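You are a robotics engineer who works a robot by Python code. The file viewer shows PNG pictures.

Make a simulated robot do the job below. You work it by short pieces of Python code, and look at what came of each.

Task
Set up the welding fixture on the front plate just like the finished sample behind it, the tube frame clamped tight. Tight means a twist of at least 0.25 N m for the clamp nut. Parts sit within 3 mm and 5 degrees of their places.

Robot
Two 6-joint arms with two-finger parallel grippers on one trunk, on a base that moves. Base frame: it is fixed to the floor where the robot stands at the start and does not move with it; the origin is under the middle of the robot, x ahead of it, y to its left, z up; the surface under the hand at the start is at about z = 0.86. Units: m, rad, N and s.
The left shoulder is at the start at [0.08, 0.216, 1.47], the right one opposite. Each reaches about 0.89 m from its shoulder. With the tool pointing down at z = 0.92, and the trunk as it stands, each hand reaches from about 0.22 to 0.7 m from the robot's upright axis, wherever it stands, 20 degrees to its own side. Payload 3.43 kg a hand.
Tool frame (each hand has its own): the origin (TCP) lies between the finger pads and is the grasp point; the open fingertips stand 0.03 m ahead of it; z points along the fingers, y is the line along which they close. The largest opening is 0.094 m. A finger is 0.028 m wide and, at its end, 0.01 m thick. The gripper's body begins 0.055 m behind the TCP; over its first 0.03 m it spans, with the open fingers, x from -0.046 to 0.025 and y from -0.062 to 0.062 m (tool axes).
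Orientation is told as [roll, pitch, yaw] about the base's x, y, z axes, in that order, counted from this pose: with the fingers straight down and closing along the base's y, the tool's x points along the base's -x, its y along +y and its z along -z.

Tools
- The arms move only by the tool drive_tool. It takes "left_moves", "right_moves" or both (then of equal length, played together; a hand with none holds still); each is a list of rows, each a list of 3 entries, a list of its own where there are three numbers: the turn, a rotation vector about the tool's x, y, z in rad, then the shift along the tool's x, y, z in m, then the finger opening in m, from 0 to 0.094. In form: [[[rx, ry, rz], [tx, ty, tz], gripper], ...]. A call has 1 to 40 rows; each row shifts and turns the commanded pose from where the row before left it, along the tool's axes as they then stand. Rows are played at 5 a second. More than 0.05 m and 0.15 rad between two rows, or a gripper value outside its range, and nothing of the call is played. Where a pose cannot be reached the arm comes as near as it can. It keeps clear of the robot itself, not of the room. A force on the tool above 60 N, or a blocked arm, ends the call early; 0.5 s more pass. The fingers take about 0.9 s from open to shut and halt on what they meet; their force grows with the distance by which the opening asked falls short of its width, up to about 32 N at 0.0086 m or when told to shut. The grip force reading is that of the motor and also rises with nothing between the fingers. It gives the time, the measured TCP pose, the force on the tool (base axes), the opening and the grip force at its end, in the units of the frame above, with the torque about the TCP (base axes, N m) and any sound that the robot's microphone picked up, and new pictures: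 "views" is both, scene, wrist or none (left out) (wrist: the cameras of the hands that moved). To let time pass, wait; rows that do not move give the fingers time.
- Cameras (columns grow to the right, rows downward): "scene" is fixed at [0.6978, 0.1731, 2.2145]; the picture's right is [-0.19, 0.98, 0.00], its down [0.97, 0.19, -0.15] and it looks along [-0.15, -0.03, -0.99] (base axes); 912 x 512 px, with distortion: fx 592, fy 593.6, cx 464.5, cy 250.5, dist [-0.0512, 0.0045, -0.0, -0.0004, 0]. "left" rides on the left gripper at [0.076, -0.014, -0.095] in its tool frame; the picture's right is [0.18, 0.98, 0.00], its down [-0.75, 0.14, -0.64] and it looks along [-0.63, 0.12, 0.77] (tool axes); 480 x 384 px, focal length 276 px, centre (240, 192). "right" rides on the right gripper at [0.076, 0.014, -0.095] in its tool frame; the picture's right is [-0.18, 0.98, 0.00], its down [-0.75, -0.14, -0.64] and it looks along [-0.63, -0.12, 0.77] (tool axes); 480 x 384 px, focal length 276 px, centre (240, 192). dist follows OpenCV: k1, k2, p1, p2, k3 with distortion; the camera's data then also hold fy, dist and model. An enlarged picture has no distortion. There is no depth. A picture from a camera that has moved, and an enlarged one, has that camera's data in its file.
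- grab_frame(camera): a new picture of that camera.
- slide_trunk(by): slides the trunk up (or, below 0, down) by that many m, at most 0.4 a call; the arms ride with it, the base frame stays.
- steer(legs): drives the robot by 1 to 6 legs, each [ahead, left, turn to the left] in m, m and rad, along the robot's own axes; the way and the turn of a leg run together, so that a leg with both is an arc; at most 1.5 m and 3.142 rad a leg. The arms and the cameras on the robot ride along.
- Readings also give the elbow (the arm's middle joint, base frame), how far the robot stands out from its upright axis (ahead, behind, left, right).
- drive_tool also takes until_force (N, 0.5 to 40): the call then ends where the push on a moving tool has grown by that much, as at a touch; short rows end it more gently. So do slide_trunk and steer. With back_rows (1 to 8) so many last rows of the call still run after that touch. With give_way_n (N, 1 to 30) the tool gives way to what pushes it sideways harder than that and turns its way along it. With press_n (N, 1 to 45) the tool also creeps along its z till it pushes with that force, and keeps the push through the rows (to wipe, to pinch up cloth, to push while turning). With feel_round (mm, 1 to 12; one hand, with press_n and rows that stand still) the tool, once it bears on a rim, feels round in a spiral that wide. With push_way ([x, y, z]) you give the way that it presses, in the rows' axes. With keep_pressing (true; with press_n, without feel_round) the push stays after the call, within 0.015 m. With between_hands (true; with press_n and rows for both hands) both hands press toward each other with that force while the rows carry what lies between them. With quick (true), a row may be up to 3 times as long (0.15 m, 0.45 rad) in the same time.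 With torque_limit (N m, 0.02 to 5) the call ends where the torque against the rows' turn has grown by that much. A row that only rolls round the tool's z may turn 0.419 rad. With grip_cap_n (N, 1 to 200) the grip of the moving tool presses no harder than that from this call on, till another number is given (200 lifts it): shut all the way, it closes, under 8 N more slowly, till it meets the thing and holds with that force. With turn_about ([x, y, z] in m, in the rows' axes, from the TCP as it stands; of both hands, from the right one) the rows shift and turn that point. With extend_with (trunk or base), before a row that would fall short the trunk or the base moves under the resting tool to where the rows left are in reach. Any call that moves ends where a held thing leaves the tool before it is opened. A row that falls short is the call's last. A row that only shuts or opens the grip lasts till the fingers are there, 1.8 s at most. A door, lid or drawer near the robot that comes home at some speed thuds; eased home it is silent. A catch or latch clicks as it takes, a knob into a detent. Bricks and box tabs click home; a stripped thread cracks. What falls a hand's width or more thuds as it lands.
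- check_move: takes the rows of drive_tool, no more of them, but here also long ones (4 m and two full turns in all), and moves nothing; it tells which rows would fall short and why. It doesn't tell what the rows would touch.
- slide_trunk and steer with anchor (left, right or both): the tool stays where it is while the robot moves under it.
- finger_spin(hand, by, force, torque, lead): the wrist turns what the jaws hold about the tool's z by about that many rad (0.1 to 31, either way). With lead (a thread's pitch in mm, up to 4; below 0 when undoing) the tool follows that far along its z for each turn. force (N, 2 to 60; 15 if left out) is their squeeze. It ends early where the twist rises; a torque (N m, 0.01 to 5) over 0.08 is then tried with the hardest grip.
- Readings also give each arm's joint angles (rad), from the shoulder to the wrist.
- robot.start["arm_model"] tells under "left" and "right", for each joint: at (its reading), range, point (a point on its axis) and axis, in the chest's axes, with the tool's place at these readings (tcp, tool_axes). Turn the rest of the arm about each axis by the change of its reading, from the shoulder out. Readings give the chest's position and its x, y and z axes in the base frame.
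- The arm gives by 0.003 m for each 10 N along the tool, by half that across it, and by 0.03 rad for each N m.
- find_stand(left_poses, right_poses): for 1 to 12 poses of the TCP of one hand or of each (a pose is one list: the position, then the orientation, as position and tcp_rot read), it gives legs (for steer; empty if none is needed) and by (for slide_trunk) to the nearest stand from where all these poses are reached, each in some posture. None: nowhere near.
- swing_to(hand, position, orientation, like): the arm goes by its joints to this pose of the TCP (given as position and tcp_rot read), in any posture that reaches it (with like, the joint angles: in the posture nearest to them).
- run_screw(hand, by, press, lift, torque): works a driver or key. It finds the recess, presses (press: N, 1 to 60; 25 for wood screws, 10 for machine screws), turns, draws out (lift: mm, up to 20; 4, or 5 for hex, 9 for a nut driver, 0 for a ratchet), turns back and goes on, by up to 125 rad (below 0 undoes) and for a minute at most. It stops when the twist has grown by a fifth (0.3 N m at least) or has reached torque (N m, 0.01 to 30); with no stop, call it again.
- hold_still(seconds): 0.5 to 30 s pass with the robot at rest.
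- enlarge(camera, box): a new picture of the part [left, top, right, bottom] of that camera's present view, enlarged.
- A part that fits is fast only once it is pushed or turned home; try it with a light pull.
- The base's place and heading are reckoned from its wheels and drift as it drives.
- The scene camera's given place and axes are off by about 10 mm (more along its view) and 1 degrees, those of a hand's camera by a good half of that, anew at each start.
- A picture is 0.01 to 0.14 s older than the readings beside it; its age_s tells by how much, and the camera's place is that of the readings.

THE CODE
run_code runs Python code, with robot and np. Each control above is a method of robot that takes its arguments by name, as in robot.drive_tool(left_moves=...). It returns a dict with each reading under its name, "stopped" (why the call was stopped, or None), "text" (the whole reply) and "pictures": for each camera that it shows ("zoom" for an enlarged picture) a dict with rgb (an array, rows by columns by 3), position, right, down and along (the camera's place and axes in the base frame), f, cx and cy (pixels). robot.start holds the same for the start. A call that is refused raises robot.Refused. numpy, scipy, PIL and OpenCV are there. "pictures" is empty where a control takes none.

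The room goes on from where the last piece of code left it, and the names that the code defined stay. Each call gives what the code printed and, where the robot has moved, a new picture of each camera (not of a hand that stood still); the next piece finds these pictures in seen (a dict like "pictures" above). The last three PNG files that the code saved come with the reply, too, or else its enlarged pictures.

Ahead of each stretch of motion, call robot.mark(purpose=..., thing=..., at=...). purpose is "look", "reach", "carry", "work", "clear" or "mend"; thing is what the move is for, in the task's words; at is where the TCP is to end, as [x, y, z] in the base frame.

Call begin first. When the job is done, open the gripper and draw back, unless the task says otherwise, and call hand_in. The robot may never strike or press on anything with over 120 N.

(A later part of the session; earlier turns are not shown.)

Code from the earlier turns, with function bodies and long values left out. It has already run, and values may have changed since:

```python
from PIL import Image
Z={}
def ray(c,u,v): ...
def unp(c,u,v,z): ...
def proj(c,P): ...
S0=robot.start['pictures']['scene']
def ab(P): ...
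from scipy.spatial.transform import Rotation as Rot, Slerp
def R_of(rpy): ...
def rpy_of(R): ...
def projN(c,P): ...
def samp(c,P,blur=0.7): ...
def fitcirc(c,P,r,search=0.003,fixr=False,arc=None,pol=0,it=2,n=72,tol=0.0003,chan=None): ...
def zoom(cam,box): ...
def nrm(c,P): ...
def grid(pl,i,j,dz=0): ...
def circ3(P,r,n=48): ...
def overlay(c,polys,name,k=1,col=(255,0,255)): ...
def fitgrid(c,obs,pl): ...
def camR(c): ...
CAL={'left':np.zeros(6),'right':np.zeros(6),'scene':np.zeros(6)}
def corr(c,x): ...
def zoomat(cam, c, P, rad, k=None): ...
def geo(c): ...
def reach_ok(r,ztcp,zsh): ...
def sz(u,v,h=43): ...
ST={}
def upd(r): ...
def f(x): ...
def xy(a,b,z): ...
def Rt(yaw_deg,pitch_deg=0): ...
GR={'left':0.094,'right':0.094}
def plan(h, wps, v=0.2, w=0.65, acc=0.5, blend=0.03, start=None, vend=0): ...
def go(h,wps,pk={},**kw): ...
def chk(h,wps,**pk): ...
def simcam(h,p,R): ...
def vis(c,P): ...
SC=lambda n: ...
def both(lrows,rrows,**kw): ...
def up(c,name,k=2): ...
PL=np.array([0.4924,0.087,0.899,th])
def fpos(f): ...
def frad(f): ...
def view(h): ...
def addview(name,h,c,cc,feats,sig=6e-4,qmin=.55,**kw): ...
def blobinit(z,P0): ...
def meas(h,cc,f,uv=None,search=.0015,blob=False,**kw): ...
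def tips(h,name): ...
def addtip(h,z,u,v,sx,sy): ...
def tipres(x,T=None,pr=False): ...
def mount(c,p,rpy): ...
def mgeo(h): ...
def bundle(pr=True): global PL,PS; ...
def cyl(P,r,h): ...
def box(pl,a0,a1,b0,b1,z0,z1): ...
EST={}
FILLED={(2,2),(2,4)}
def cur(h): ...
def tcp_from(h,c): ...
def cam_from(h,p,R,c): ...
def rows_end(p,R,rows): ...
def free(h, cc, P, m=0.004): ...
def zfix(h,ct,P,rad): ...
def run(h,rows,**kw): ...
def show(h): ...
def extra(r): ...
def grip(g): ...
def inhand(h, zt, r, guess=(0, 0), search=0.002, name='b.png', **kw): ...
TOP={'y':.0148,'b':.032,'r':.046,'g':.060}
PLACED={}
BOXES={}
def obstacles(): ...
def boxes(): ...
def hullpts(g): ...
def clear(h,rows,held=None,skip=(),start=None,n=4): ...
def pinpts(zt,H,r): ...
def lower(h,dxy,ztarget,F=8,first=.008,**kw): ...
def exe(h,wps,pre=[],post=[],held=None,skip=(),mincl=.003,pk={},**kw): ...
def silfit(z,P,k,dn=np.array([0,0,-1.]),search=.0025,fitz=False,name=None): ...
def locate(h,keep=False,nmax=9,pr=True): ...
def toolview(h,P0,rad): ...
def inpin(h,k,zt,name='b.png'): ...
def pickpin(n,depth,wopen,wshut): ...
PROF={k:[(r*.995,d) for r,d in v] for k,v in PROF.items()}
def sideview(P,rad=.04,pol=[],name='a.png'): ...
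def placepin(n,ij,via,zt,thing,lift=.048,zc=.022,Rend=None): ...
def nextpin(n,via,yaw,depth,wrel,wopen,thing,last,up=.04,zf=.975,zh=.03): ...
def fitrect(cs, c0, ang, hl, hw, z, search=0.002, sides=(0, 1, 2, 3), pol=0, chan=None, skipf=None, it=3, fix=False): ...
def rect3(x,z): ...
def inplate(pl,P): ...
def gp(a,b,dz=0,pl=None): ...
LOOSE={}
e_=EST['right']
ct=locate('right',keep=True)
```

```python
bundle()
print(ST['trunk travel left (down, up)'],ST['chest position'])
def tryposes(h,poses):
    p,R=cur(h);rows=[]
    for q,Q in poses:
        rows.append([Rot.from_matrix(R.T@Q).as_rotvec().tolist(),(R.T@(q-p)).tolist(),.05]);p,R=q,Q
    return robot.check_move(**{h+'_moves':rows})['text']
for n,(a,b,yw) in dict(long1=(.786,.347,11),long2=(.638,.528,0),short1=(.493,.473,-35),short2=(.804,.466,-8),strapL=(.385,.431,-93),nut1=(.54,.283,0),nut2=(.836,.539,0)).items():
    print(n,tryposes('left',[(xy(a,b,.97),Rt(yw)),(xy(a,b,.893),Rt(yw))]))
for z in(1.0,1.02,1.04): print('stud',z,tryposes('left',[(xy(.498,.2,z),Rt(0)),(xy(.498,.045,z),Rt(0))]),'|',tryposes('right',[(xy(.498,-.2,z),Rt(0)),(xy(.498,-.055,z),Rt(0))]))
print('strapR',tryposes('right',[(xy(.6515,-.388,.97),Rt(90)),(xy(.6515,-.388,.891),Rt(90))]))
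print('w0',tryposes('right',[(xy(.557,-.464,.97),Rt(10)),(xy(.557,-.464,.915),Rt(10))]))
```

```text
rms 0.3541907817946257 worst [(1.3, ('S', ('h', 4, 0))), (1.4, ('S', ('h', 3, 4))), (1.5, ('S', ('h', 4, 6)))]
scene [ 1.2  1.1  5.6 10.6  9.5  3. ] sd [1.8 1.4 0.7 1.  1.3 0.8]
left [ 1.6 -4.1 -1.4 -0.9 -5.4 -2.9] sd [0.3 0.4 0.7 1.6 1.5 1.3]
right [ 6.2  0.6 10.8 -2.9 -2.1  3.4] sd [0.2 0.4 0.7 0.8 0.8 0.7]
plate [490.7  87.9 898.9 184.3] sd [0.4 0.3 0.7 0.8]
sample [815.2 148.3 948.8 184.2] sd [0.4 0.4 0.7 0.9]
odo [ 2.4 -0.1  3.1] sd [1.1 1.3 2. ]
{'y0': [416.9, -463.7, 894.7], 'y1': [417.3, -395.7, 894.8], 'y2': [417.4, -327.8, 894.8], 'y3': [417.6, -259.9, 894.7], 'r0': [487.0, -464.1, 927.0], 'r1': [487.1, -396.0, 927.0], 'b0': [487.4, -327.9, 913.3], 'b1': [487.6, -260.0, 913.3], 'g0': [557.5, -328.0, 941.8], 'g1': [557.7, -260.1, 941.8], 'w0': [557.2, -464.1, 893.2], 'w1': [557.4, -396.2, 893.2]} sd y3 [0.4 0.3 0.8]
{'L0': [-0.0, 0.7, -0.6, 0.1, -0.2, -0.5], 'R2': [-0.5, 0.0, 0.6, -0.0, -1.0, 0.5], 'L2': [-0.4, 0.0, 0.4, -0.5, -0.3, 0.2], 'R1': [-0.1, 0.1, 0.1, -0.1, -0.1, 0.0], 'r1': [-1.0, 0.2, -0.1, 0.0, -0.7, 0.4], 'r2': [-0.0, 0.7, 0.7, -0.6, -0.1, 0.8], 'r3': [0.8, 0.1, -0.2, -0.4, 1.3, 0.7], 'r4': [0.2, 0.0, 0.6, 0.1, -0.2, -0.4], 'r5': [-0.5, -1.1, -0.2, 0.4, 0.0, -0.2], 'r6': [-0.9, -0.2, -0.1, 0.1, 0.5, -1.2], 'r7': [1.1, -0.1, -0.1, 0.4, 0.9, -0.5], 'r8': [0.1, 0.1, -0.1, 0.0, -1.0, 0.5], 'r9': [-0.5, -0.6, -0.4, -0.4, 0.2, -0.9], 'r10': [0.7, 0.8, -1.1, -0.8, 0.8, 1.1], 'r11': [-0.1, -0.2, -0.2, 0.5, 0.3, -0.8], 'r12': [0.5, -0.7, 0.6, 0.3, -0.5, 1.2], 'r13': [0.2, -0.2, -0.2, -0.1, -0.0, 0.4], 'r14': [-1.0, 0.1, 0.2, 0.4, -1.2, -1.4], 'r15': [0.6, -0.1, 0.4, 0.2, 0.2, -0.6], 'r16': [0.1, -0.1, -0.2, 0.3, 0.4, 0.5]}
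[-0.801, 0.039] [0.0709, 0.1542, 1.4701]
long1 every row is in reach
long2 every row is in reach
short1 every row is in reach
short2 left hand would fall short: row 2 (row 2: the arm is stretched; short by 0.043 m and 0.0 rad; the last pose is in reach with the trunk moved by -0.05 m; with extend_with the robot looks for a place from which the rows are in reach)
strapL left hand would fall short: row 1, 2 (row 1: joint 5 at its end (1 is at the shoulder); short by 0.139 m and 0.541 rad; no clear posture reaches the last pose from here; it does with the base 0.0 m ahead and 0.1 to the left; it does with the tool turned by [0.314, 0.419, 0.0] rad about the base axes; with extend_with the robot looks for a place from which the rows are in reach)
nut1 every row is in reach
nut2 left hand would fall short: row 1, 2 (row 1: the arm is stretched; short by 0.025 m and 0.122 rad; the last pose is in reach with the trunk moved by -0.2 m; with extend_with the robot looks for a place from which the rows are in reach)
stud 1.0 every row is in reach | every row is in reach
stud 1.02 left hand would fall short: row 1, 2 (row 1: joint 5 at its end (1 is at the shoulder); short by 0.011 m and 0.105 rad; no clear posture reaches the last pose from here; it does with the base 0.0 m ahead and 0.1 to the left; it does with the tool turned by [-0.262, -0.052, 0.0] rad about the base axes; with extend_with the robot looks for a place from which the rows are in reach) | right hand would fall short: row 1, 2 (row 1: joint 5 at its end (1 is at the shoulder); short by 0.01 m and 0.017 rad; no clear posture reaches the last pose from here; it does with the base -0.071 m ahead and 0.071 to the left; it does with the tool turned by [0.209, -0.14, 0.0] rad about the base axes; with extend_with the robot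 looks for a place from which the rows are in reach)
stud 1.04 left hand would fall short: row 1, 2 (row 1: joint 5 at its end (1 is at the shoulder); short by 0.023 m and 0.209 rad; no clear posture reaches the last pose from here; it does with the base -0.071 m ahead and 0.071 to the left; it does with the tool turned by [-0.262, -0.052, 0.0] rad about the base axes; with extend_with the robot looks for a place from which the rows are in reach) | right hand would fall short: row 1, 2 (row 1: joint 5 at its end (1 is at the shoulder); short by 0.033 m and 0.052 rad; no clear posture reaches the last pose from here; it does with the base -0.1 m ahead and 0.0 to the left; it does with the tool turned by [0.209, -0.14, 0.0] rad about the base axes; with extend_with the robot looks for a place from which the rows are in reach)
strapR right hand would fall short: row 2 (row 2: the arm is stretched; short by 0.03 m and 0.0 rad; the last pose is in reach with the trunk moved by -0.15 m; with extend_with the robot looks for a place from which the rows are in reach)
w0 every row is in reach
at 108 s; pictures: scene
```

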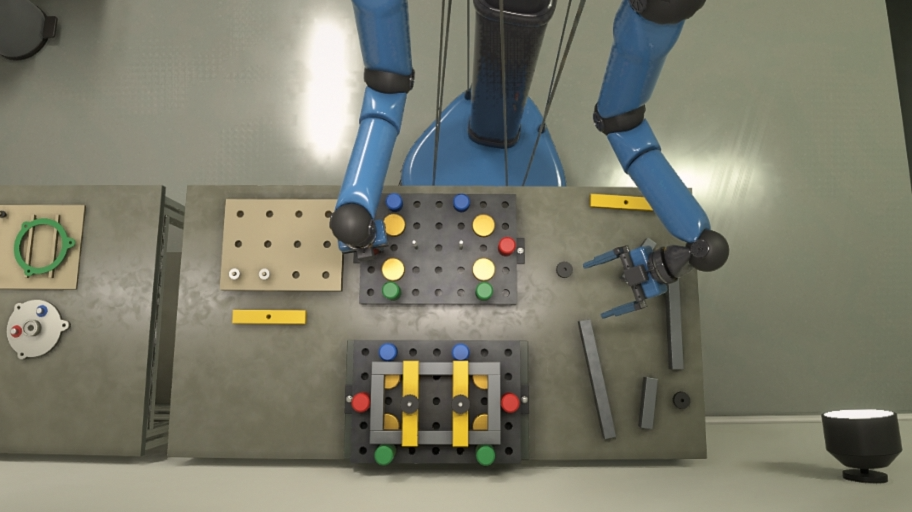

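```python
for yw in(-93.5,86.5):
  for z in(.96,.93,.891):
    print(yw,z,tryposes('left',[(xy(.6,.35,.99),Rt(0)),(xy(.5,.35,.97),Rt(yw/2)),(xy(.385,.431,z),Rt(yw))])[:330])
for a in(.40,.42,.44,.46):
    print(a,tryposes('left',[(xy(.6,.35,.99),Rt(0)),(xy(.5,.35,.97),Rt(-45)),(xy(a,.431,.93),Rt(-93)),(xy(a,.431,.891),Rt(-93))])[:200])
for b in(.41,.39,.37):
    print(b,tryposes('left',[(xy(.6,.35,.99),Rt(0)),(xy(.5,.35,.97),Rt(-45)),(xy(.385,b,.93),Rt(-93)),(xy(.385,b,.891),Rt(-93))])[:200])
```

```text
-93.5 0.96 left hand would fall short: row 3 (row 3: the arm would meet the robot's body; short by 0.06 m and 0.349 rad; no clear posture reaches the last pose from here; it does with the base 0.0 m ahead and 0.1 to the left; it does with the tool turned by [0.524, 0.07, 0.0] rad about the base axes; with extend_with the robot looks for a 
-93.5 0.93 left hand would fall short: row 3 (row 3: the arm would meet the robot's body; short by 0.064 m and 0.367 rad; no clear posture reaches the last pose from here; it does with the base 0.0 m ahead and 0.1 to the left; it does with the tool turned by [0.314, 0.419, 0.0] rad about the base axes; with extend_with the robot looks for 
-93.5 0.891 left hand would fall short: row 3 (row 3: the arm would meet the robot's body; short by 0.072 m and 0.367 rad; no clear posture reaches the last pose from here; it does with the base 0.0 m ahead and 0.1 to the left; it does with the tool turned by [0.314, 0.419, 0.0] rad about the base axes; with extend_with the robot looks for 
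86.5 0.96 left hand would fall short: row 3 (row 3: the arm would meet the robot's body; short by 0.06 m and 0.314 rad; no clear posture reaches the last pose from here; it does with the base 0.0 m ahead and 0.1 to the left; it does with the tool turned by [0.524, 0.07, 0.0] rad about the base axes; with extend_with the robot looks for a 
86.5 0.93 left hand would fall short: row 3 (row 3: the arm would meet the robot's body; short by 0.064 m and 0.332 rad; no clear posture reaches the last pose from here; it does with the base 0.0 m ahead and 0.1 to the left; it does with the tool turned by [0.314, 0.419, 0.0] rad about the base axes; with extend_with the robot looks for 
86.5 0.891 left hand would fall short: row 3 (row 3: the arm would meet the robot's body; short by 0.072 m and 0.332 rad; no clear posture reaches the last pose from here; it does with the base 0.0 m ahead and 0.1 to the left; it does with the tool turned by [0.314, 0.419, 0.0] rad about the base axes; with extend_with the robot looks for 
0.4 left hand would fall short: row 3, 4 (row 3: the arm would meet the robot's body; short by 0.051 m and 0.314 rad; no clear posture reaches the last pose from here; it does with the base 0.0 m ahead an
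0.42 left hand would fall short: row 3, 4 (row 3: the arm would meet the robot's body; short by 0.032 m and 0.227 rad; no clear posture reaches the last pose from here; it does with the base 0.0 m ahead an
0.44 left hand would fall short: row 3, 4 (row 3: the arm would meet the robot's body; short by 0.011 m and 0.087 rad; the last pose is in reach with the trunk moved by -0.1 m; with extend_with the robot l
0.46 every row is in reach
0.41 left hand would fall short: row 3, 4 (row 3: the arm would meet the robot's body; short by 0.052 m and 0.332 rad; no clear posture reaches the last pose from here; it does with the base 0.0 m ahead an
0.39 left hand would fall short: row 3, 4 (row 3: the arm would meet the robot's body; short by 0.04 m and 0.262 rad; no clear posture reaches the last pose from here; it does with the base 0.071 m ahead a
0.37 left hand would fall short: row 3, 4 (row 3: the arm would meet the robot's body; short by 0.022 m and 0.157 rad; no clear posture reaches the last pose from here; it does with the base 0.071 m ahead
at 108 s; pictures: scene
```

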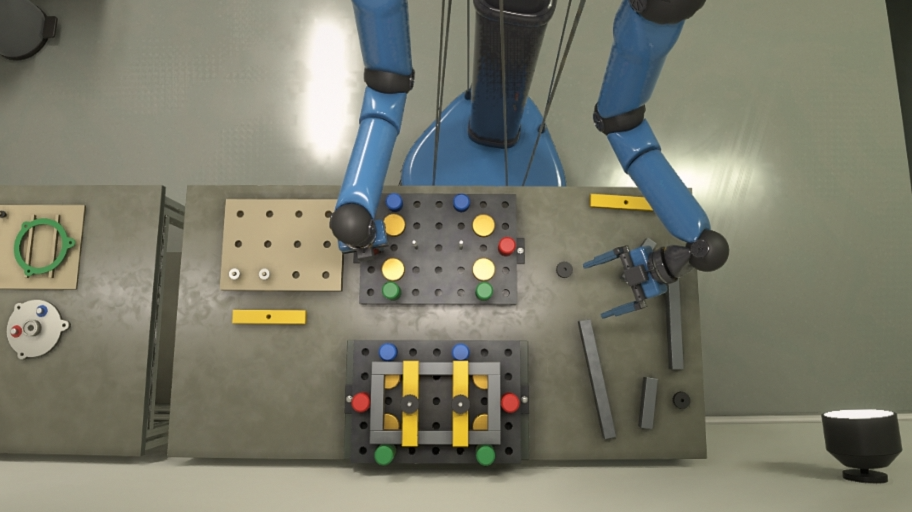

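```python
ZT=PL[2]-.04
for n,(zn,dz) in dict(long1=('long1',.025),long2=('long2',.025),short1=('short1',.025),short2=('nut2',.025),strapL=('strapL',.01),strapR=('strapR',.01)).items():
    x=LOOSE[n];x,q=fitrect(SC(zn),x[:2],x[2],x[3],x[4],ZT+dz,search=.0012,pol=-1);LOOSE[n]=x
    BOXES[n]=(np.r_[x[:2],ZT+dz],x[2],x[3],x[4])
NUT={}
for n,uv in dict(nut1=(564.5,269.5),nut2=(682.5,400.5)).items():
    P0=unp(corr(S0,CAL['scene']),*uv,ZT+.017);P,r_,q=fitcirc(SC(n),P0,.0042,search=.002,pol=1);NUT[n]=P;print(n,ab(P),r_,q)
    BOXES[n]=(P,0,.019,.019)
def Ry(ang): return R_of([0,0,ang])
def both(lrows,rrows,**kw):
    n=max(len(lrows),len(rrows));pad=lambda R:R+[[[0,0,0],[0,0,0],R[-1][2]]]*(n-len(R))
    t=robot.check_move(left_moves=pad(lrows),right_moves=pad(rrows))['text']
    if t!='every row is in reach': raise RuntimeError(t)
    E={'left':rows_end(*cur('left'),lrows),'right':rows_end(*cur('right'),rrows)}
    r=upd(robot.drive_tool(left_moves=pad(lrows),right_moves=pad(rrows),**kw));GR['left']=lrows[-1][2];GR['right']=rrows[-1][2];EST.update(E);show('left');show('right');extra(r);return r
p,R=cur('right');robot.mark(purpose='clear',thing='second red stop pin',at=(p+[0,0,.045]).tolist());run('right',grip(.05))
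locate('left')
x=LOOSE['strapR'];rr_=plan('right',[(p+[0,0,.045],None,None,.15),(np.r_[x[:2],1.06],Ry(x[2]),None)],v=.2)
x=LOOSE['long1'];hv=np.r_[x[:2],ZT+.035+.04]
rl=plan('left',[(xy(.72,.345,1.0),Rt(-10,8),.06),(hv+[0,0,.025],Ry(x[2]),.045),(hv,None,None)],v=.2)
clear('left',rl);clear('right',rr_,skip=[('hand','plate')]);print(len(rl),len(rr_))
robot.mark(purpose='reach',thing='long tube',at=[x[0],x[1],ZT+.035])
r=both(rl,rr_)
```

```text
nut1 [0.5438 0.2812 0.8759] 0.004361386795383922 0.75
nut2 [0.8363 0.5368 0.8759] 0.004309623761895323 1.0
right t 109.0 ab [ 0.499  -0.1516  0.9519] est [ 0.4988 -0.1547  0.9533] rpy [-0.006, 0.0, 0.366] F [-0.2, -0.4, -0.8] T [-0.01, -0.02, -0.01] w 0.0504 g 0.0 stop None
fix ['36', '46', '33', '13', '32', '12', '02'] of 18 rms 0.2 cam [-0.7  0.   0.3  0.1  0.8  0. ] vs plan mm [ 0.5  0.3 -0.1] mrad [-1.1 -0.6  0.2] vs read [-0.8  0.2 -0.3]
clear: [('hand', 'long1', np.float64(22.5), 15), ('hand', 'table', np.float64(44.9), 15), ('hand', 'short2', np.float64(75.3), 15), ('hand', 'sample', np.float64(112.4), 14)]
clear: [('hand', 'r0', np.float64(6.7), 1), ('hand', 'y0', np.float64(16.9), 0), ('hand', 'y1', np.float64(22.9), 0), ('hand', 'stud', np.float64(49.9), 0)]
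16 14
left t 113.2 ab [0.7858 0.3459 0.9338] est [0.7865 0.3469 0.9339] rpy [0.004, 0.0, 0.375] F [0.4, 0.4, 0.2] T [0.0, 0.0, -0.02] w 0.0448 g 0.1 stop None
right t 113.2 ab [ 0.6503 -0.3878  1.0608] est [ 0.6515 -0.3888  1.06  ] rpy [0.001, 0.004, 1.755] F [-0.3, 0.2, 0.5] T [0.02, 0.03, -0.06] w 0.0504 g 0.0 stop None
at 113 s; pictures: scene, right, left, 461_zoom.png, 462_zoom.png, 463_zoom.png
```

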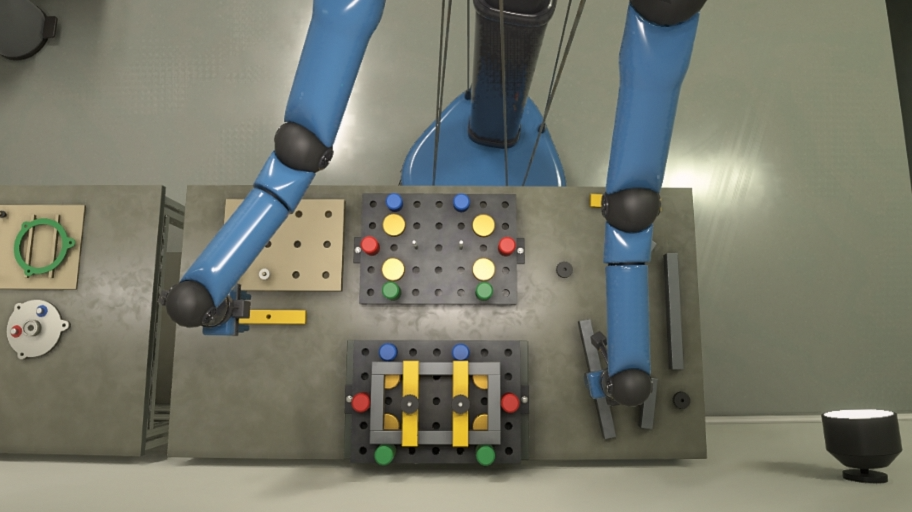

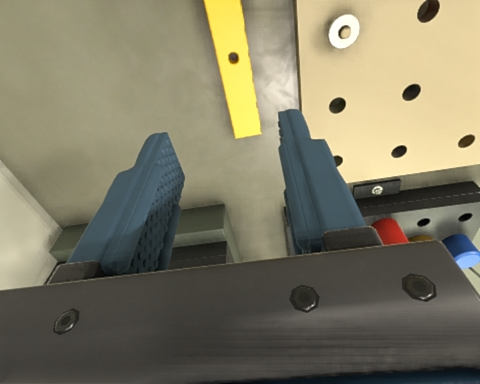

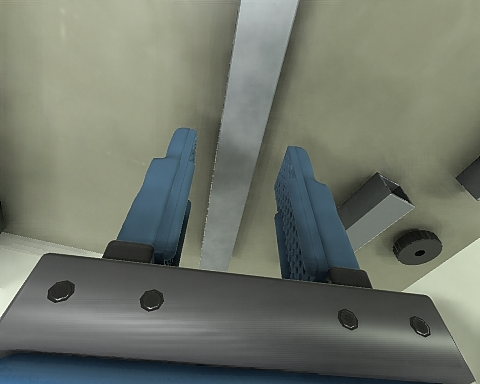

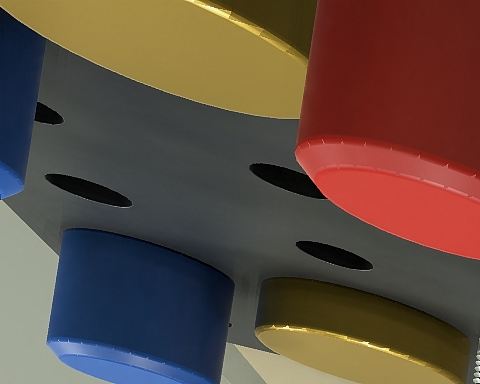

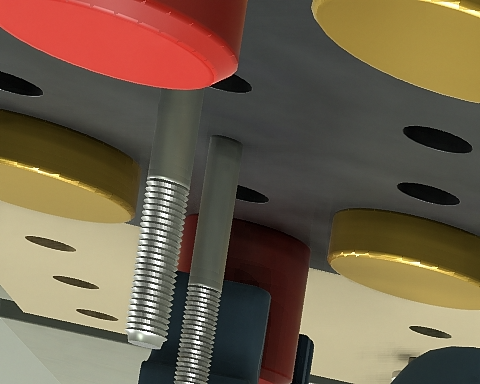

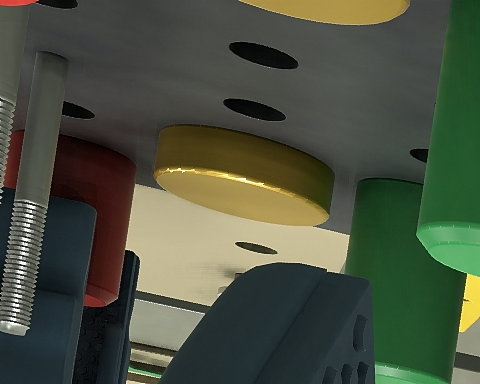

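```python
def scn(u,v,h=43): return corr(sz(u,v,h),CAL['scene'])
def pincheck():
    cs=[scn(438,222),scn(438,276)];cw=scn(438,248,50)
    for n,ij in PLACED.items():
        P0=grid(PL,*ij,TOP[n[0]]);c=cs[0] if ij[0]<2 else cs[1] if ij[0]>2 else cw
        P,r_,q=fitcirc(c,P0,PROF[n[0]][0][0],search=.0012,tol=.0002);print(n,ij,((inplate(PL,P)-inplate(PL,P0))*1e3).round(1),round(r_*1e3,1),round(q,2),end=' | ')
    print()
pincheck()
c,cc=view('left');x=LOOSE['long1']
overlay(cc,[rect3(LOOSE[n],ZT+.025) for n in('long1','short2','long2')]+[circ3(NUT['nut2'],.0043),circ3(NUT['nut2'],.018)],'a.png',3)
p,R=tcp_from('left',cc);u=np.array([np.cos(x[2]),np.sin(x[2]),0])
zs=[zoomat('left',cc,np.r_[x[:2],ZT+.025]+u*d,.035) for d in(-.035,.035)]
x1,q=fitrect(zs,x[:2],x[2],x[3],x[4],ZT+.025,sides=(0,1),search=.003);print(x1-x,x1[4],q,ab(p))
z=zoomat('left',cc,NUT['nut2'],.03);P,r_,q=fitcirc(z,NUT['nut2'],.0043,search=.003,pol=1);print(P-NUT['nut2'],r_,q);overlay(z,[circ3(P,r_)],'b.png',2)
```

```text
y3 (1, 5) [0.2 0.4] 24.1 0.74 | y2 (3, 5) [-0.4  0.4] 23.5 0.69 | y1 (3, 1) [0.2 0.2] 23.8 0.81 | y0 (1, 1) [-0.  -0.1] 24.1 0.72 | b1 (0, 4) [0.5 0.5] 14.9 0.93 | b0 (0, 1) [0.5 0.4] 14.9 0.9 | g1 (4, 5) [0.6 0. ] 14.7 1.0 | g0 (4, 1) [0.5 0.5] 14.7 1.0 | r1 (2, 6) [0.6 0.4] 14.8 1.0 | r0 (2, 0) [0.5 0.4] 14.9 0.96 | 
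[-0.0004  0.0011 -0.0017  0.      0.0003] 0.012541212549918211 0.9565217391304348 [0.7856 0.3473 0.9326]
[-0.0015 -0.0019  0.    ] 0.004299613222749218 1.0
at 113 s; pictures: a.png, b.png
```

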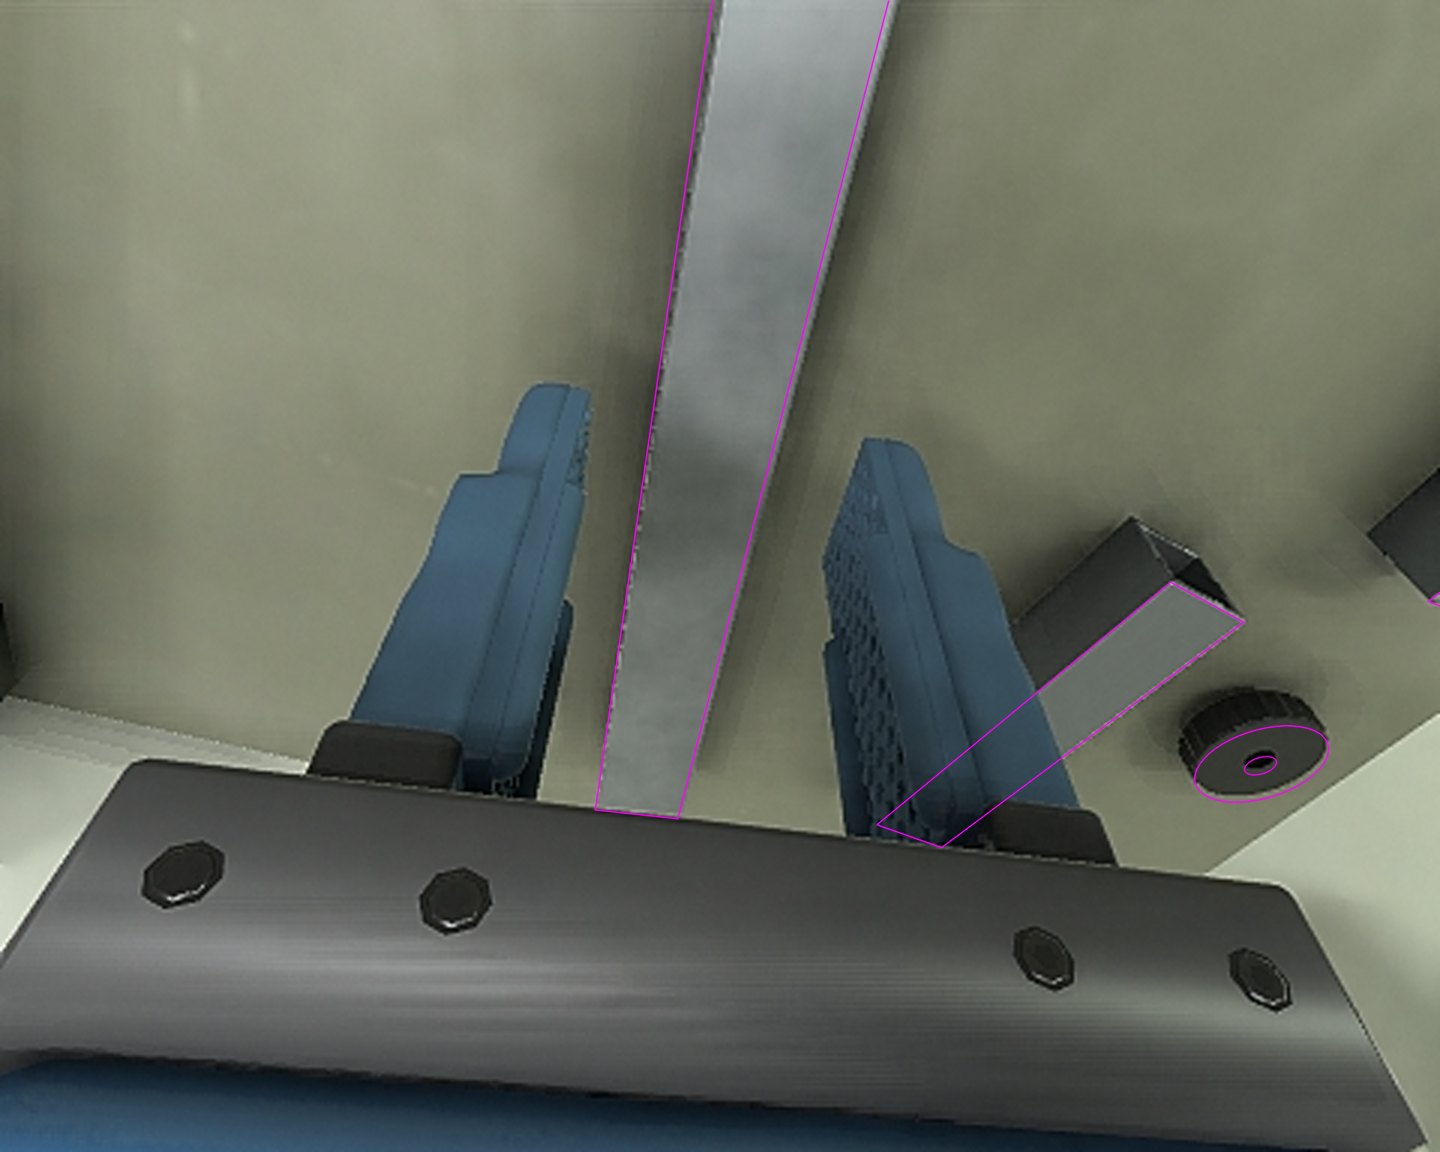

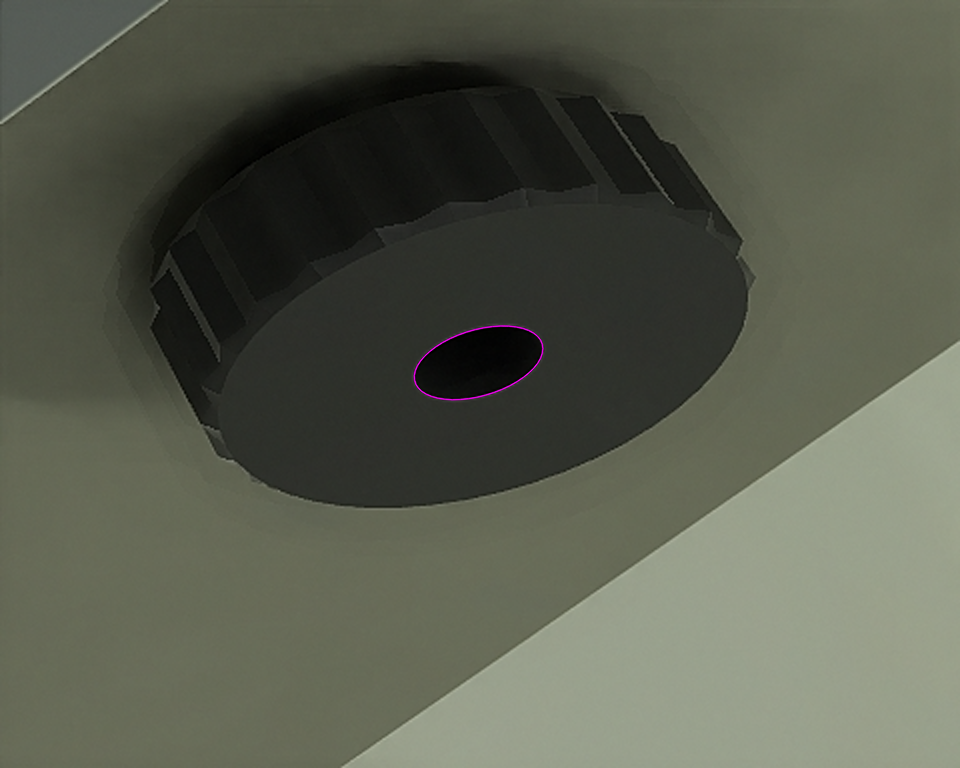

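```python
def barpts(x0,x1,hw,z0,z1): return (np.array([[x,y,z] for x in np.linspace(x0,x1,int((x1-x0)/.006)+2) for y in(-hw,0,hw) for z in(z0,z1)]),2*hw)
def sq(R):  # yaw of a nearly upright tool
    return rpy_of(R)[2]
def turned(R,d): return Rot.from_rotvec([0,0,d]).as_matrix()@R
p,R=tcp_from('left',cc);pm=np.array(ST['left_position']);EST['left']=(np.r_[p[:2],(p[2]+pm[2])/2],R)
tgt=np.r_[x1[:2],ZT+.035]
exe('left',[(tgt,None,.04)],post=grip(.012),skip=['table','long1'],pk=dict(v=.1))
assert ST['left_grasp_force']>15 and ST['left_width']>.02
del BOXES['long1']
p,R=cur('left');RB=Ry(PL[3]-np.pi/2);zs_=PL[2]+.014+.035
robot.mark(purpose='carry',thing='long tube',at=gp(.069,0,.049).tolist())
exe('left',[(p+[0,0,.04],None,None,.13),(xy(.66,.32,.985),Rt(-50),None),(gp(.06,.19,.098),RB,None),(gp(.063,0,.098),None,None),(gp(.0655,0,.066),None,None,.1)],held=barpts(-.131,.131,.0125,.01,.035),skip=['table'],pk=dict(v=.2,blend=.04))
ct=locate('left',keep=True)
Image.fromarray(scn(438,270,48)['rgb']).save('a.png')
```

```text
clear: [('hand', 'short2', np.float64(68.3), 2), ('hand', 'sample', np.float64(112.6), 0), ('hand', 'long2', np.float64(124.3), 2), ('hand', 'nut2', np.float64(125.2), 2)]
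left t 114.8 ab [0.7865 0.3471 0.8943] est [0.7863 0.3481 0.8939] rpy [0.004, 0.001, 0.375] F [0.1, 0.6, -0.7] T [-0.03, -0.01, 0.0] w 0.0245 g 32.3 stop None
clear: [('part', 'g1', np.float64(-0.7), 13), ('part', 'g0', np.float64(4.0), 22), ('part', 'sample', np.float64(4.1), 11), ('hand', 'g1', np.float64(8.0), 17)]
Traceback (most recent call last):
  File "code44", line 12, in <module>
    exe('left',[(p+[0,0,.04],None,None,.13),(xy(.66,.32,.985),Rt(-50),None),(gp(.06,.19,.098),RB,None),(gp(.063,0,.098),None,None),(gp(.0655,0,.066),None,None,.1)],held=barpts(-.131,.131,.0125,.01,.035),skip=['table'],pk=dict(v=.2,blend=.04))
    ~~~^^^^^^^^^^^^^^^^^^^^^^^^^^^^^^^^^^^^^^^^^^^^^^^^^^^^^^^^^^^^^^^^^^^^^^^^^^^^^^^^^^^^^^^^^^^^^^^^^^^^^^^^^^^^^^^^^^^^^^^^^^^^^^^^^^^^^^^^^^^^^^^^^^^^^^^^^^^^^^^^^^^^^^^^^^^^^^^^^^^^^^^^^^^^^^^^^^^^^^^^^^^^^^^^^^^^^^^^^^^^^^^^^^^^^^^^^^^
  File "code28", line 8, in exe
    if clear(h,rows,held,skip=skip)<mincl: raise RuntimeError('too close')
                                           ^^^^^^^^^^^^^^^^^^^^^^^^^^^^^^^
RuntimeError: too close
at 115 s; pictures: scene, left
```

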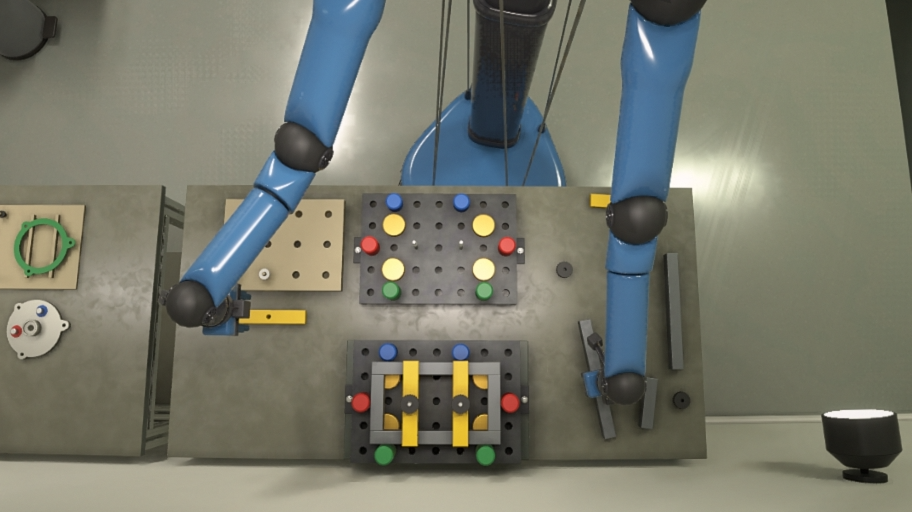

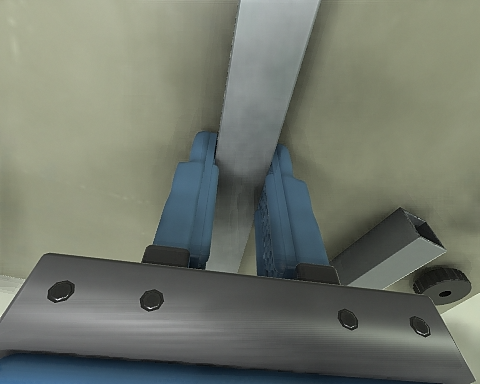

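```python
exe('left',[(p+[0,0,.04],None,None,.13),(xy(.63,.36,.985),Rt(-52),None),(gp(.054,.28,.1),RB,None),(gp(.057,.06,.1),None,None),(gp(.063,0,.098),None,None),(gp(.0655,0,.066),None,None,.1)],held=barpts(-.131,.131,.0125,.01,.035),skip=['table'],pk=dict(v=.2,blend=.04))
ct=locate('left',keep=True)
Image.fromarray(scn(438,270,48)['rgb']).save('a.png')
```

```text
clear: [('part', 'g1', np.float64(4.0), 25), ('part', 'g0', np.float64(4.0), 25), ('hand', 'g1', np.float64(10.3), 21), ('part', 'y2', np.float64(17.0), 25)]
left t 121.1 ab [ 0.565  -0.0078  0.9693] est [ 0.5653 -0.007   0.9687] rpy [0.0, -0.002, -1.382] F [-0.7, -0.3, -3.3] T [0.02, 0.02, -0.02] w 0.0245 g 31.6 stop None
fix ['34', '44', '33', '43', '23', '13', '12', '21', '00'] of 9 rms 0.3 cam [ 0.1  1.3  0.5  0.2  0.9 -1. ] vs plan mm [ 0.9 -0.3 -0.2] mrad [0.2 0.  1.4] vs read [ 1.   0.5 -0.8]
at 121 s; pictures: scene, left, a.png
```

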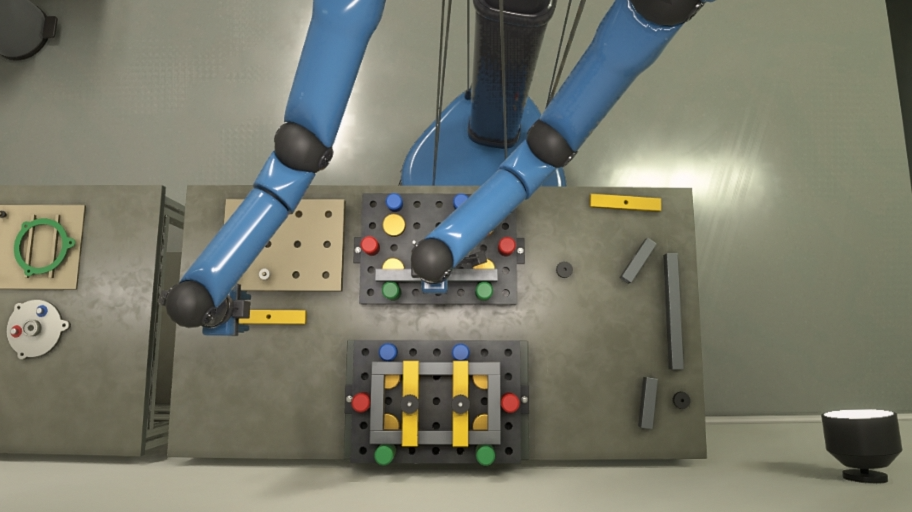

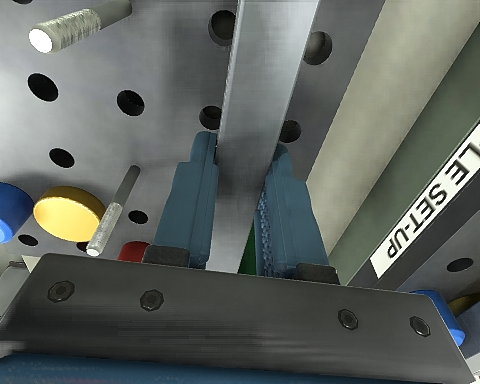

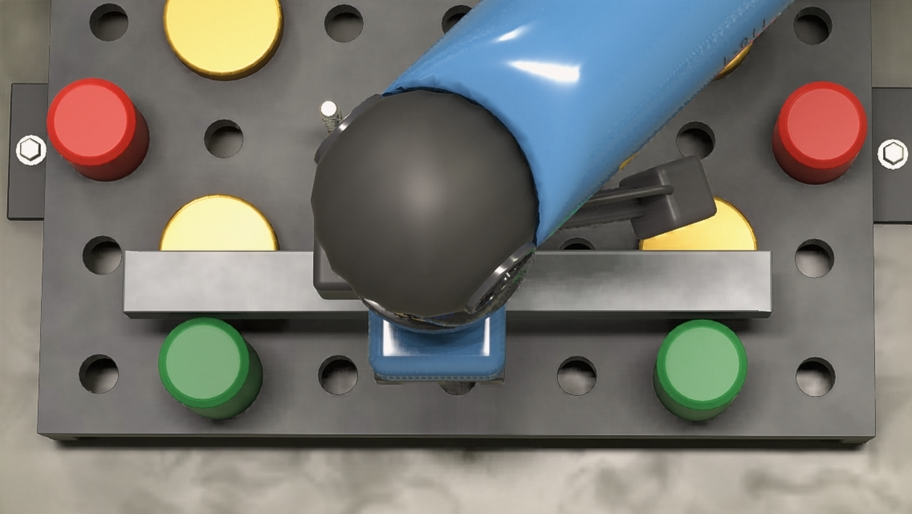

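```python
def scnfix(u,v,h=43):
    c=scn(u,v,h);o=[]
    for i in range(5):
        for j in range(7):
            if (i,j) in FILLED: continue
            uv=projN(c,grid(PL,i,j))
            if not(25<uv[0]<887 and 25<uv[1]<490): continue
            P,r_,q=fitcirc(c,grid(PL,i,j),.00825,search=.001,tol=.0002)
            if q>.75 and abs(r_-.00825)<.0002: o.append(P-grid(PL,i,j))
    d=np.median(o,0) if o else np.zeros(3);c['position']=c['position']-d;print('scene ref',len(o),(d[:2]*1e3).round(2),end=' ');return c
def prx(n,x,q,a0=0): print(n,(inplate(PL,x)*1e3).round(1),'deg',round(np.degrees(x[2]-PL[3])-a0,2),(x[3:]*2e3).round(1),round(q,2))
c=scnfix(438,270,48);p,R=cur('left');zt=p[2]-.010
x,q=fitrect(c,p[:2],PL[3]+np.pi/2,.1303,.0123,zt,search=.003,skipf=lambda b:-.06<inplate(PL,b)[1]<.04);prx('tube',x,q,90)
print('tcp',inplate(PL,p)*1e3,np.degrees(sq(R)-PL[3]),rpy_of(R))
overlay(c,[rect3(x,zt)],'a.png',2)
zs=[toolview('left',np.array([d,0,.01]),.025) for d in(.045,.02)]
xt,q=fitrect(zs,[0,0],0,.13,.0125,.01,sides=(0,1),skipf=lambda b:b[0]<.018);print(xt,q)
```

```text
scene ref 9 [-0.04 -0.12] tube [67.3 -2.1] deg 0.28 [259.2  24.6] 0.91
tcp [67.6684 -2.1776] -89.75157895607425 [-0.001  -0.0039 -1.3821]
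[ 0.      0.0001 -0.0072  0.13    0.0124] 0.8571428571428571
at 121 s; pictures: a.png
```

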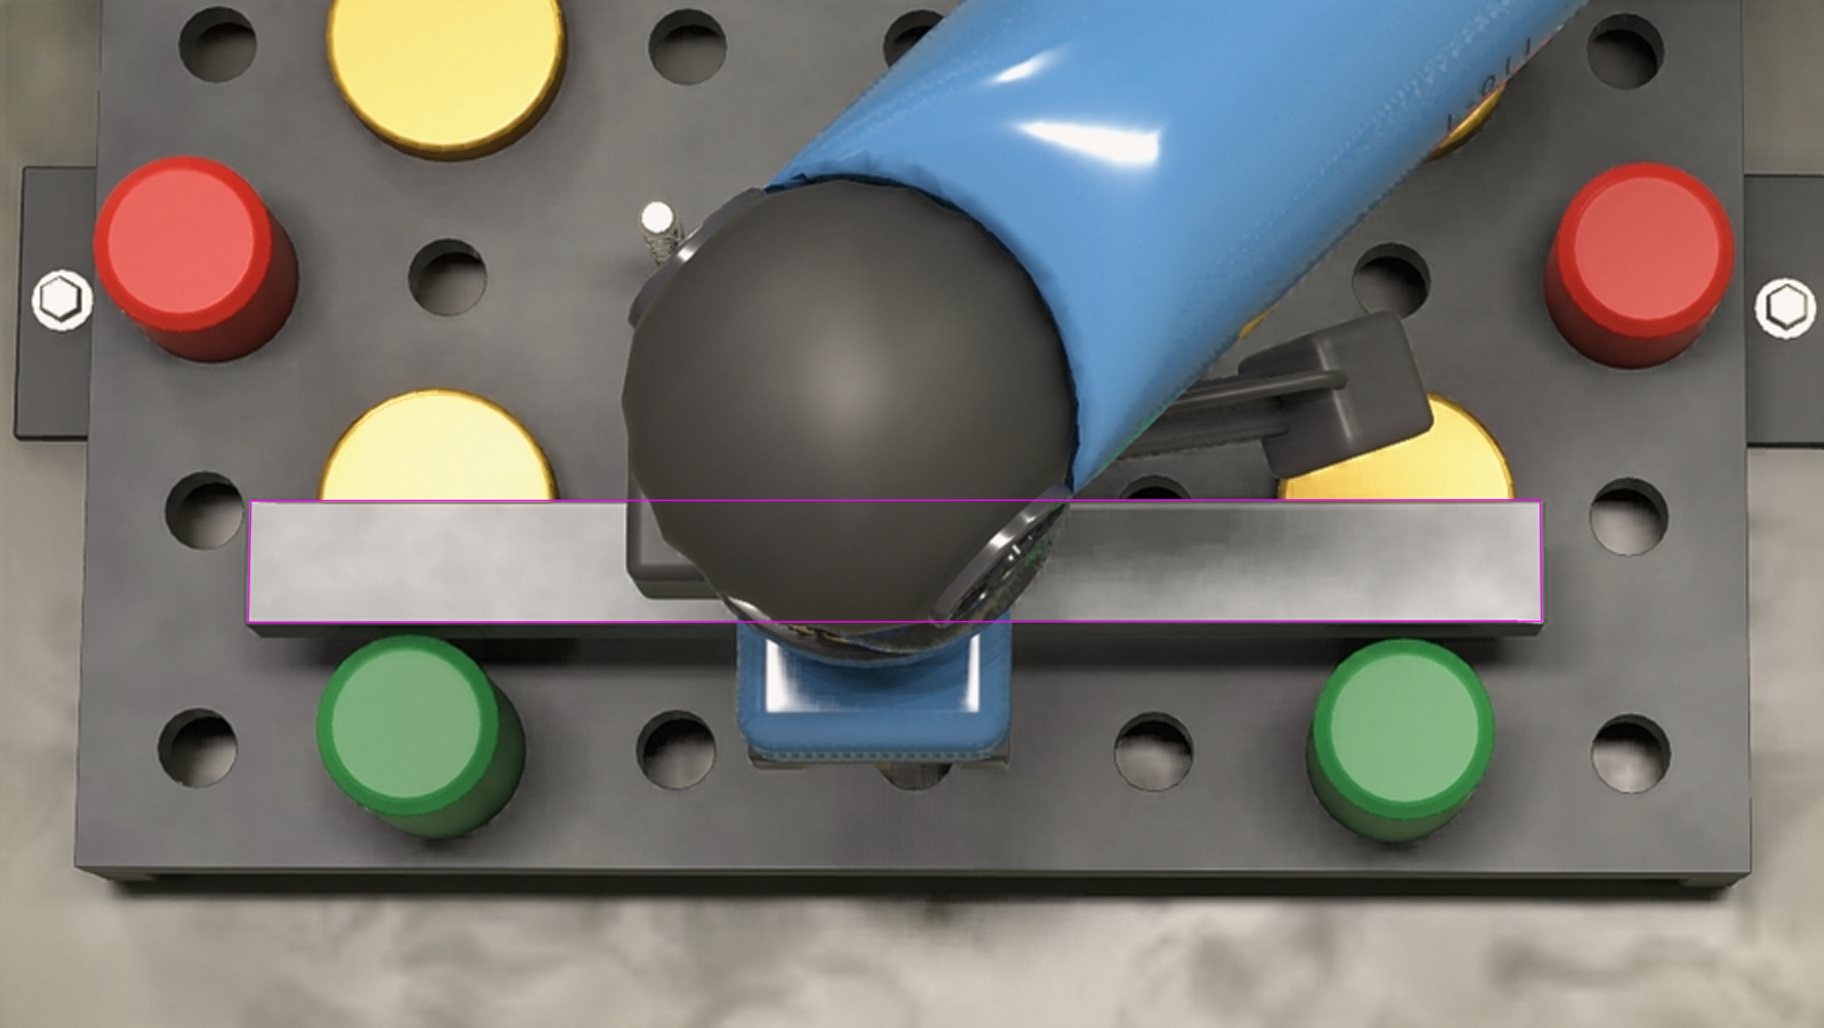

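```python
def lower(h,dxy,ztarget,F=8,first=.008,dyaw=0,step=.005,**kw):
    p,R=cur(h);n=max(int(np.ceil((p[2]-ztarget)/step)),2);rows=[];last=p;Rl=R
    for k in range(1,n+1):
        z=p[2]+(ztarget-p[2])*k/n;f=min((p[2]-z)/first,1);pn=np.r_[p[:2]+np.array(dxy)*f,z];Rn=turned(R,dyaw*f)
        rows.append([Rot.from_matrix(Rl.T@Rn).as_rotvec().tolist(),(Rl.T@(pn-last)).tolist(),GR[h]]);last=pn;Rl=Rn
    return run(h,rows,until_force=F,**kw)
d=gp(.0689,0)[:2]-x[:2]
lower('left',d,PL[2]+.049-.003,first=.012,dyaw=-(x[2]-PL[3]-np.pi/2))
c=scnfix(438,270,48)
x,q=fitrect(c,gp(.069,0),PL[3]+np.pi/2,.1303,.0123,PL[2]+.039,search=.002,skipf=lambda b:-.06<inplate(PL,b)[1]<.04);prx('tube',x,q,90)
overlay(c,[rect3(x,PL[2]+.039)],'a.png',1)
```

```text
left t 123.0 ab [ 0.5677 -0.005   0.9488] est [ 0.5675 -0.005   0.9481] rpy [0.0, 0.002, -1.382] F [0.5, -0.2, -2.6] T [0.08, -0.01, 0.01] w 0.0245 g 32.1 stop stopped in row 5 (left hand): the force on the tool changed by as much as was asked; the commanded pose now lies on the row's line, as far along as the tool got
  >> stopped in row 5 (left hand): the force on the tool changed by as much as was asked; the commanded pose now lies on the row's line, as far along as the tool got
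scene ref 9 [-0.04 -0.11] tube [68.5 -0.3] deg 0.34 [259.2  24.6] 0.88
at 123 s; pictures: scene, left, a.png
```

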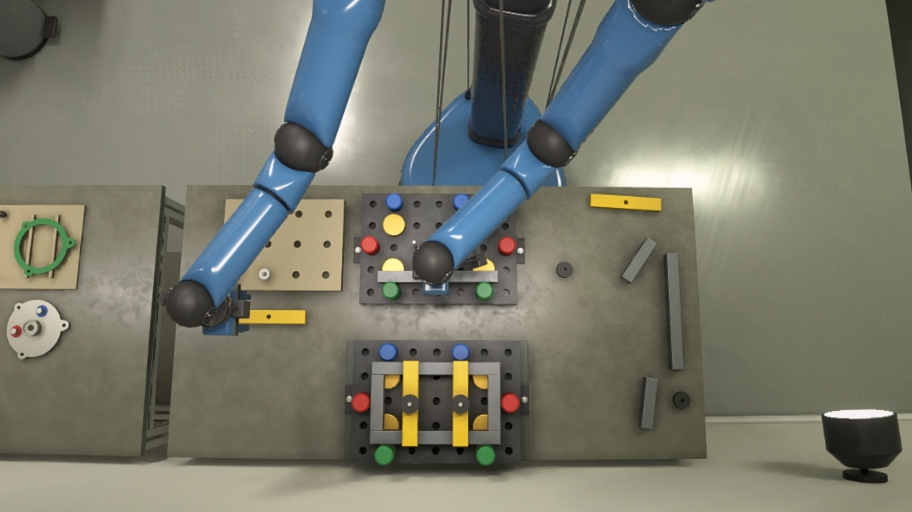

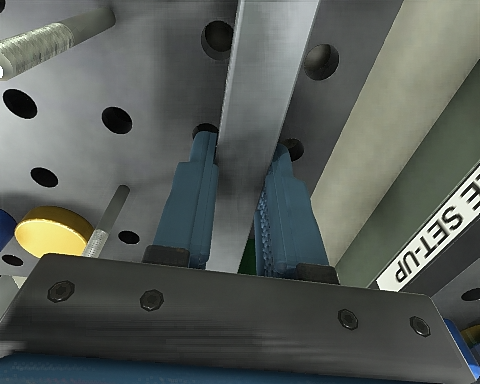

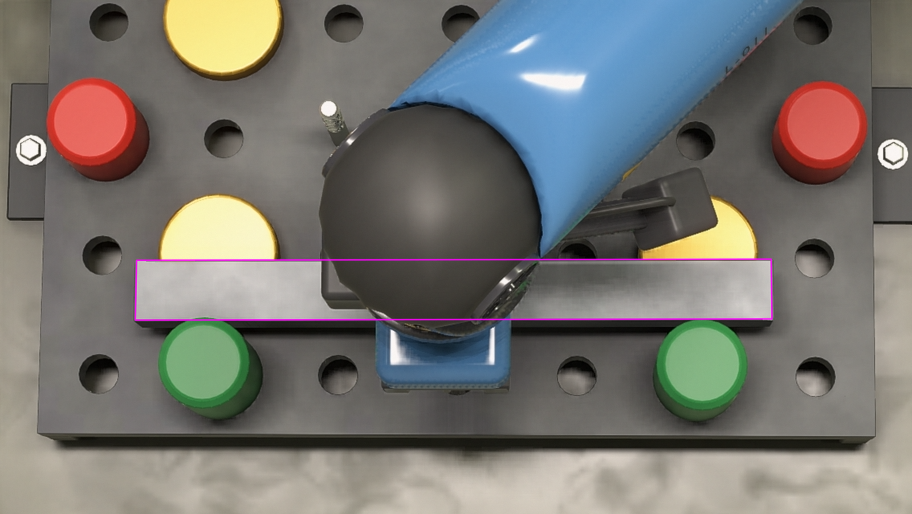

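```python
p,R=cur('left');robot.mark(purpose='work',thing='long tube against the green stop pins',at=gp(.0695,0,.049).tolist())
d=gp(.001,.0003)-gp(0,0)+[0,0,-.0004]
run('left',[[[0,0,.004],(R.T@d/2).tolist(),GR['left']]]*2)
c=scnfix(438,270,48)
x,q=fitrect(c,gp(.069,0),PL[3]+np.pi/2,.1303,.0123,PL[2]+.039,search=.002,skipf=lambda b:-.06<inplate(PL,b)[1]<.04);prx('tube',x,q,90)
overlay(c,[rect3(x,PL[2]+.039)],'a.png',1)
```

```text
left t 123.8 ab [ 0.5679 -0.0038  0.9487] est [ 0.5685 -0.0047  0.9477] rpy [0.0, 0.001, -1.396] F [-1.5, -1.0, -1.5] T [0.26, 0.07, 0.11] w 0.0245 g 31.6 stop None
scene ref 9 [-0.04 -0.12] tube [68.7  0.4] deg -0.46 [259.2  24.4] 0.93
at 124 s; pictures: scene, a.png
```

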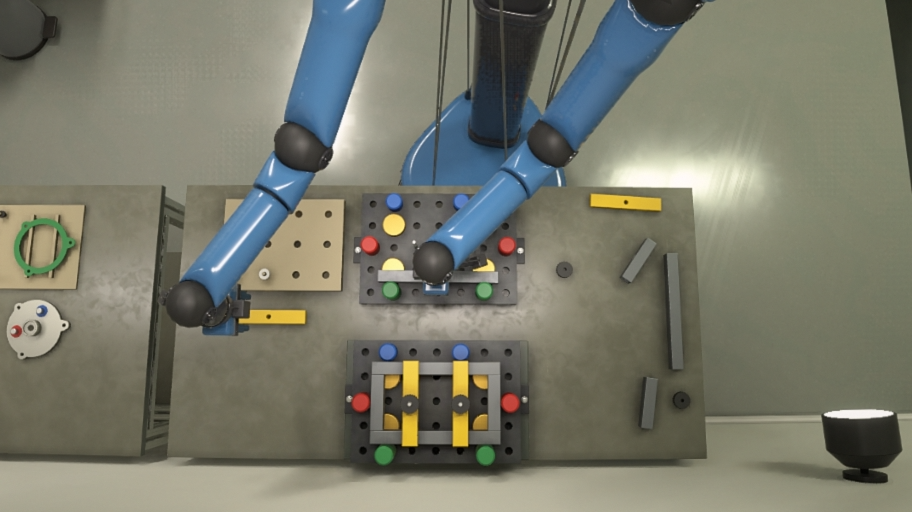

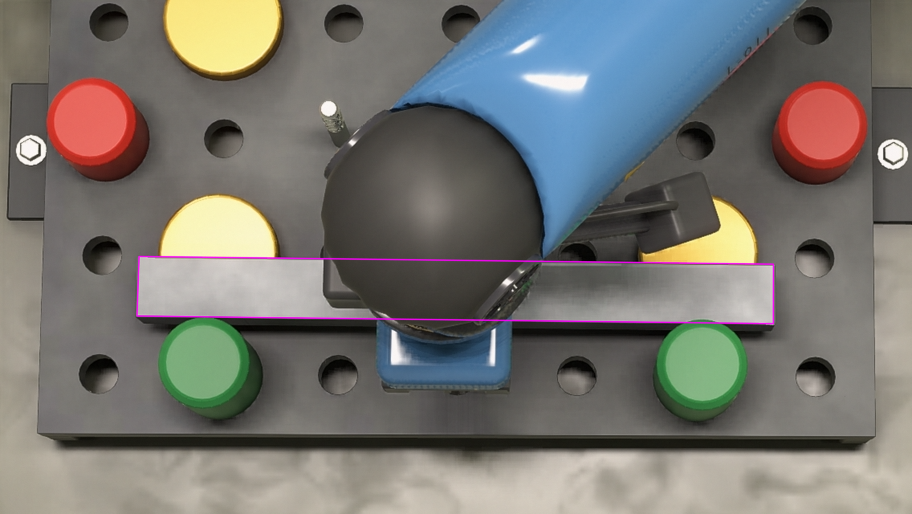

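```python
p,R=cur('left');d=gp(.0012,-.0002)-gp(0,0)+[0,0,-.0006]
run('left',[[[0,0,-.001],(R.T@d/2).tolist(),GR['left']]]*2)
def meastube(n,a,b,along_b,skip=None,u=438,v=248,h=56,dz=.039,name='a.png',search=.002):
    c=scnfix(u,v,h);hl=.1298 if along_b else .055
    x,q=fitrect(c,gp(a,b),PL[3]+(np.pi/2 if along_b else 0),hl,.0123,PL[2]+dz,search=search,skipf=(lambda P:skip(*inplate(PL,P))) if skip else None);prx(n,x,q,90 if along_b else 0)
    overlay(c,[rect3(x,PL[2]+dz)],name,1);return x
x=meastube('back',.069,0,True,lambda a,b:-.06<b<.04,v=270,h=48)
```

```text
left t 124.4 ab [ 0.5684 -0.0039  0.9487] est [ 0.5697 -0.0049  0.9471] rpy [-0.003, 0.002, -1.392] F [-1.8, -1.3, -2.7] T [0.11, 0.04, 0.18] w 0.0245 g 32.1 stop None
scene ref 9 [-0.04 -0.11] back [69.2  0.3] deg -0.3 [259.2  24.5] 0.91
at 124 s; pictures: scene, a.png
```

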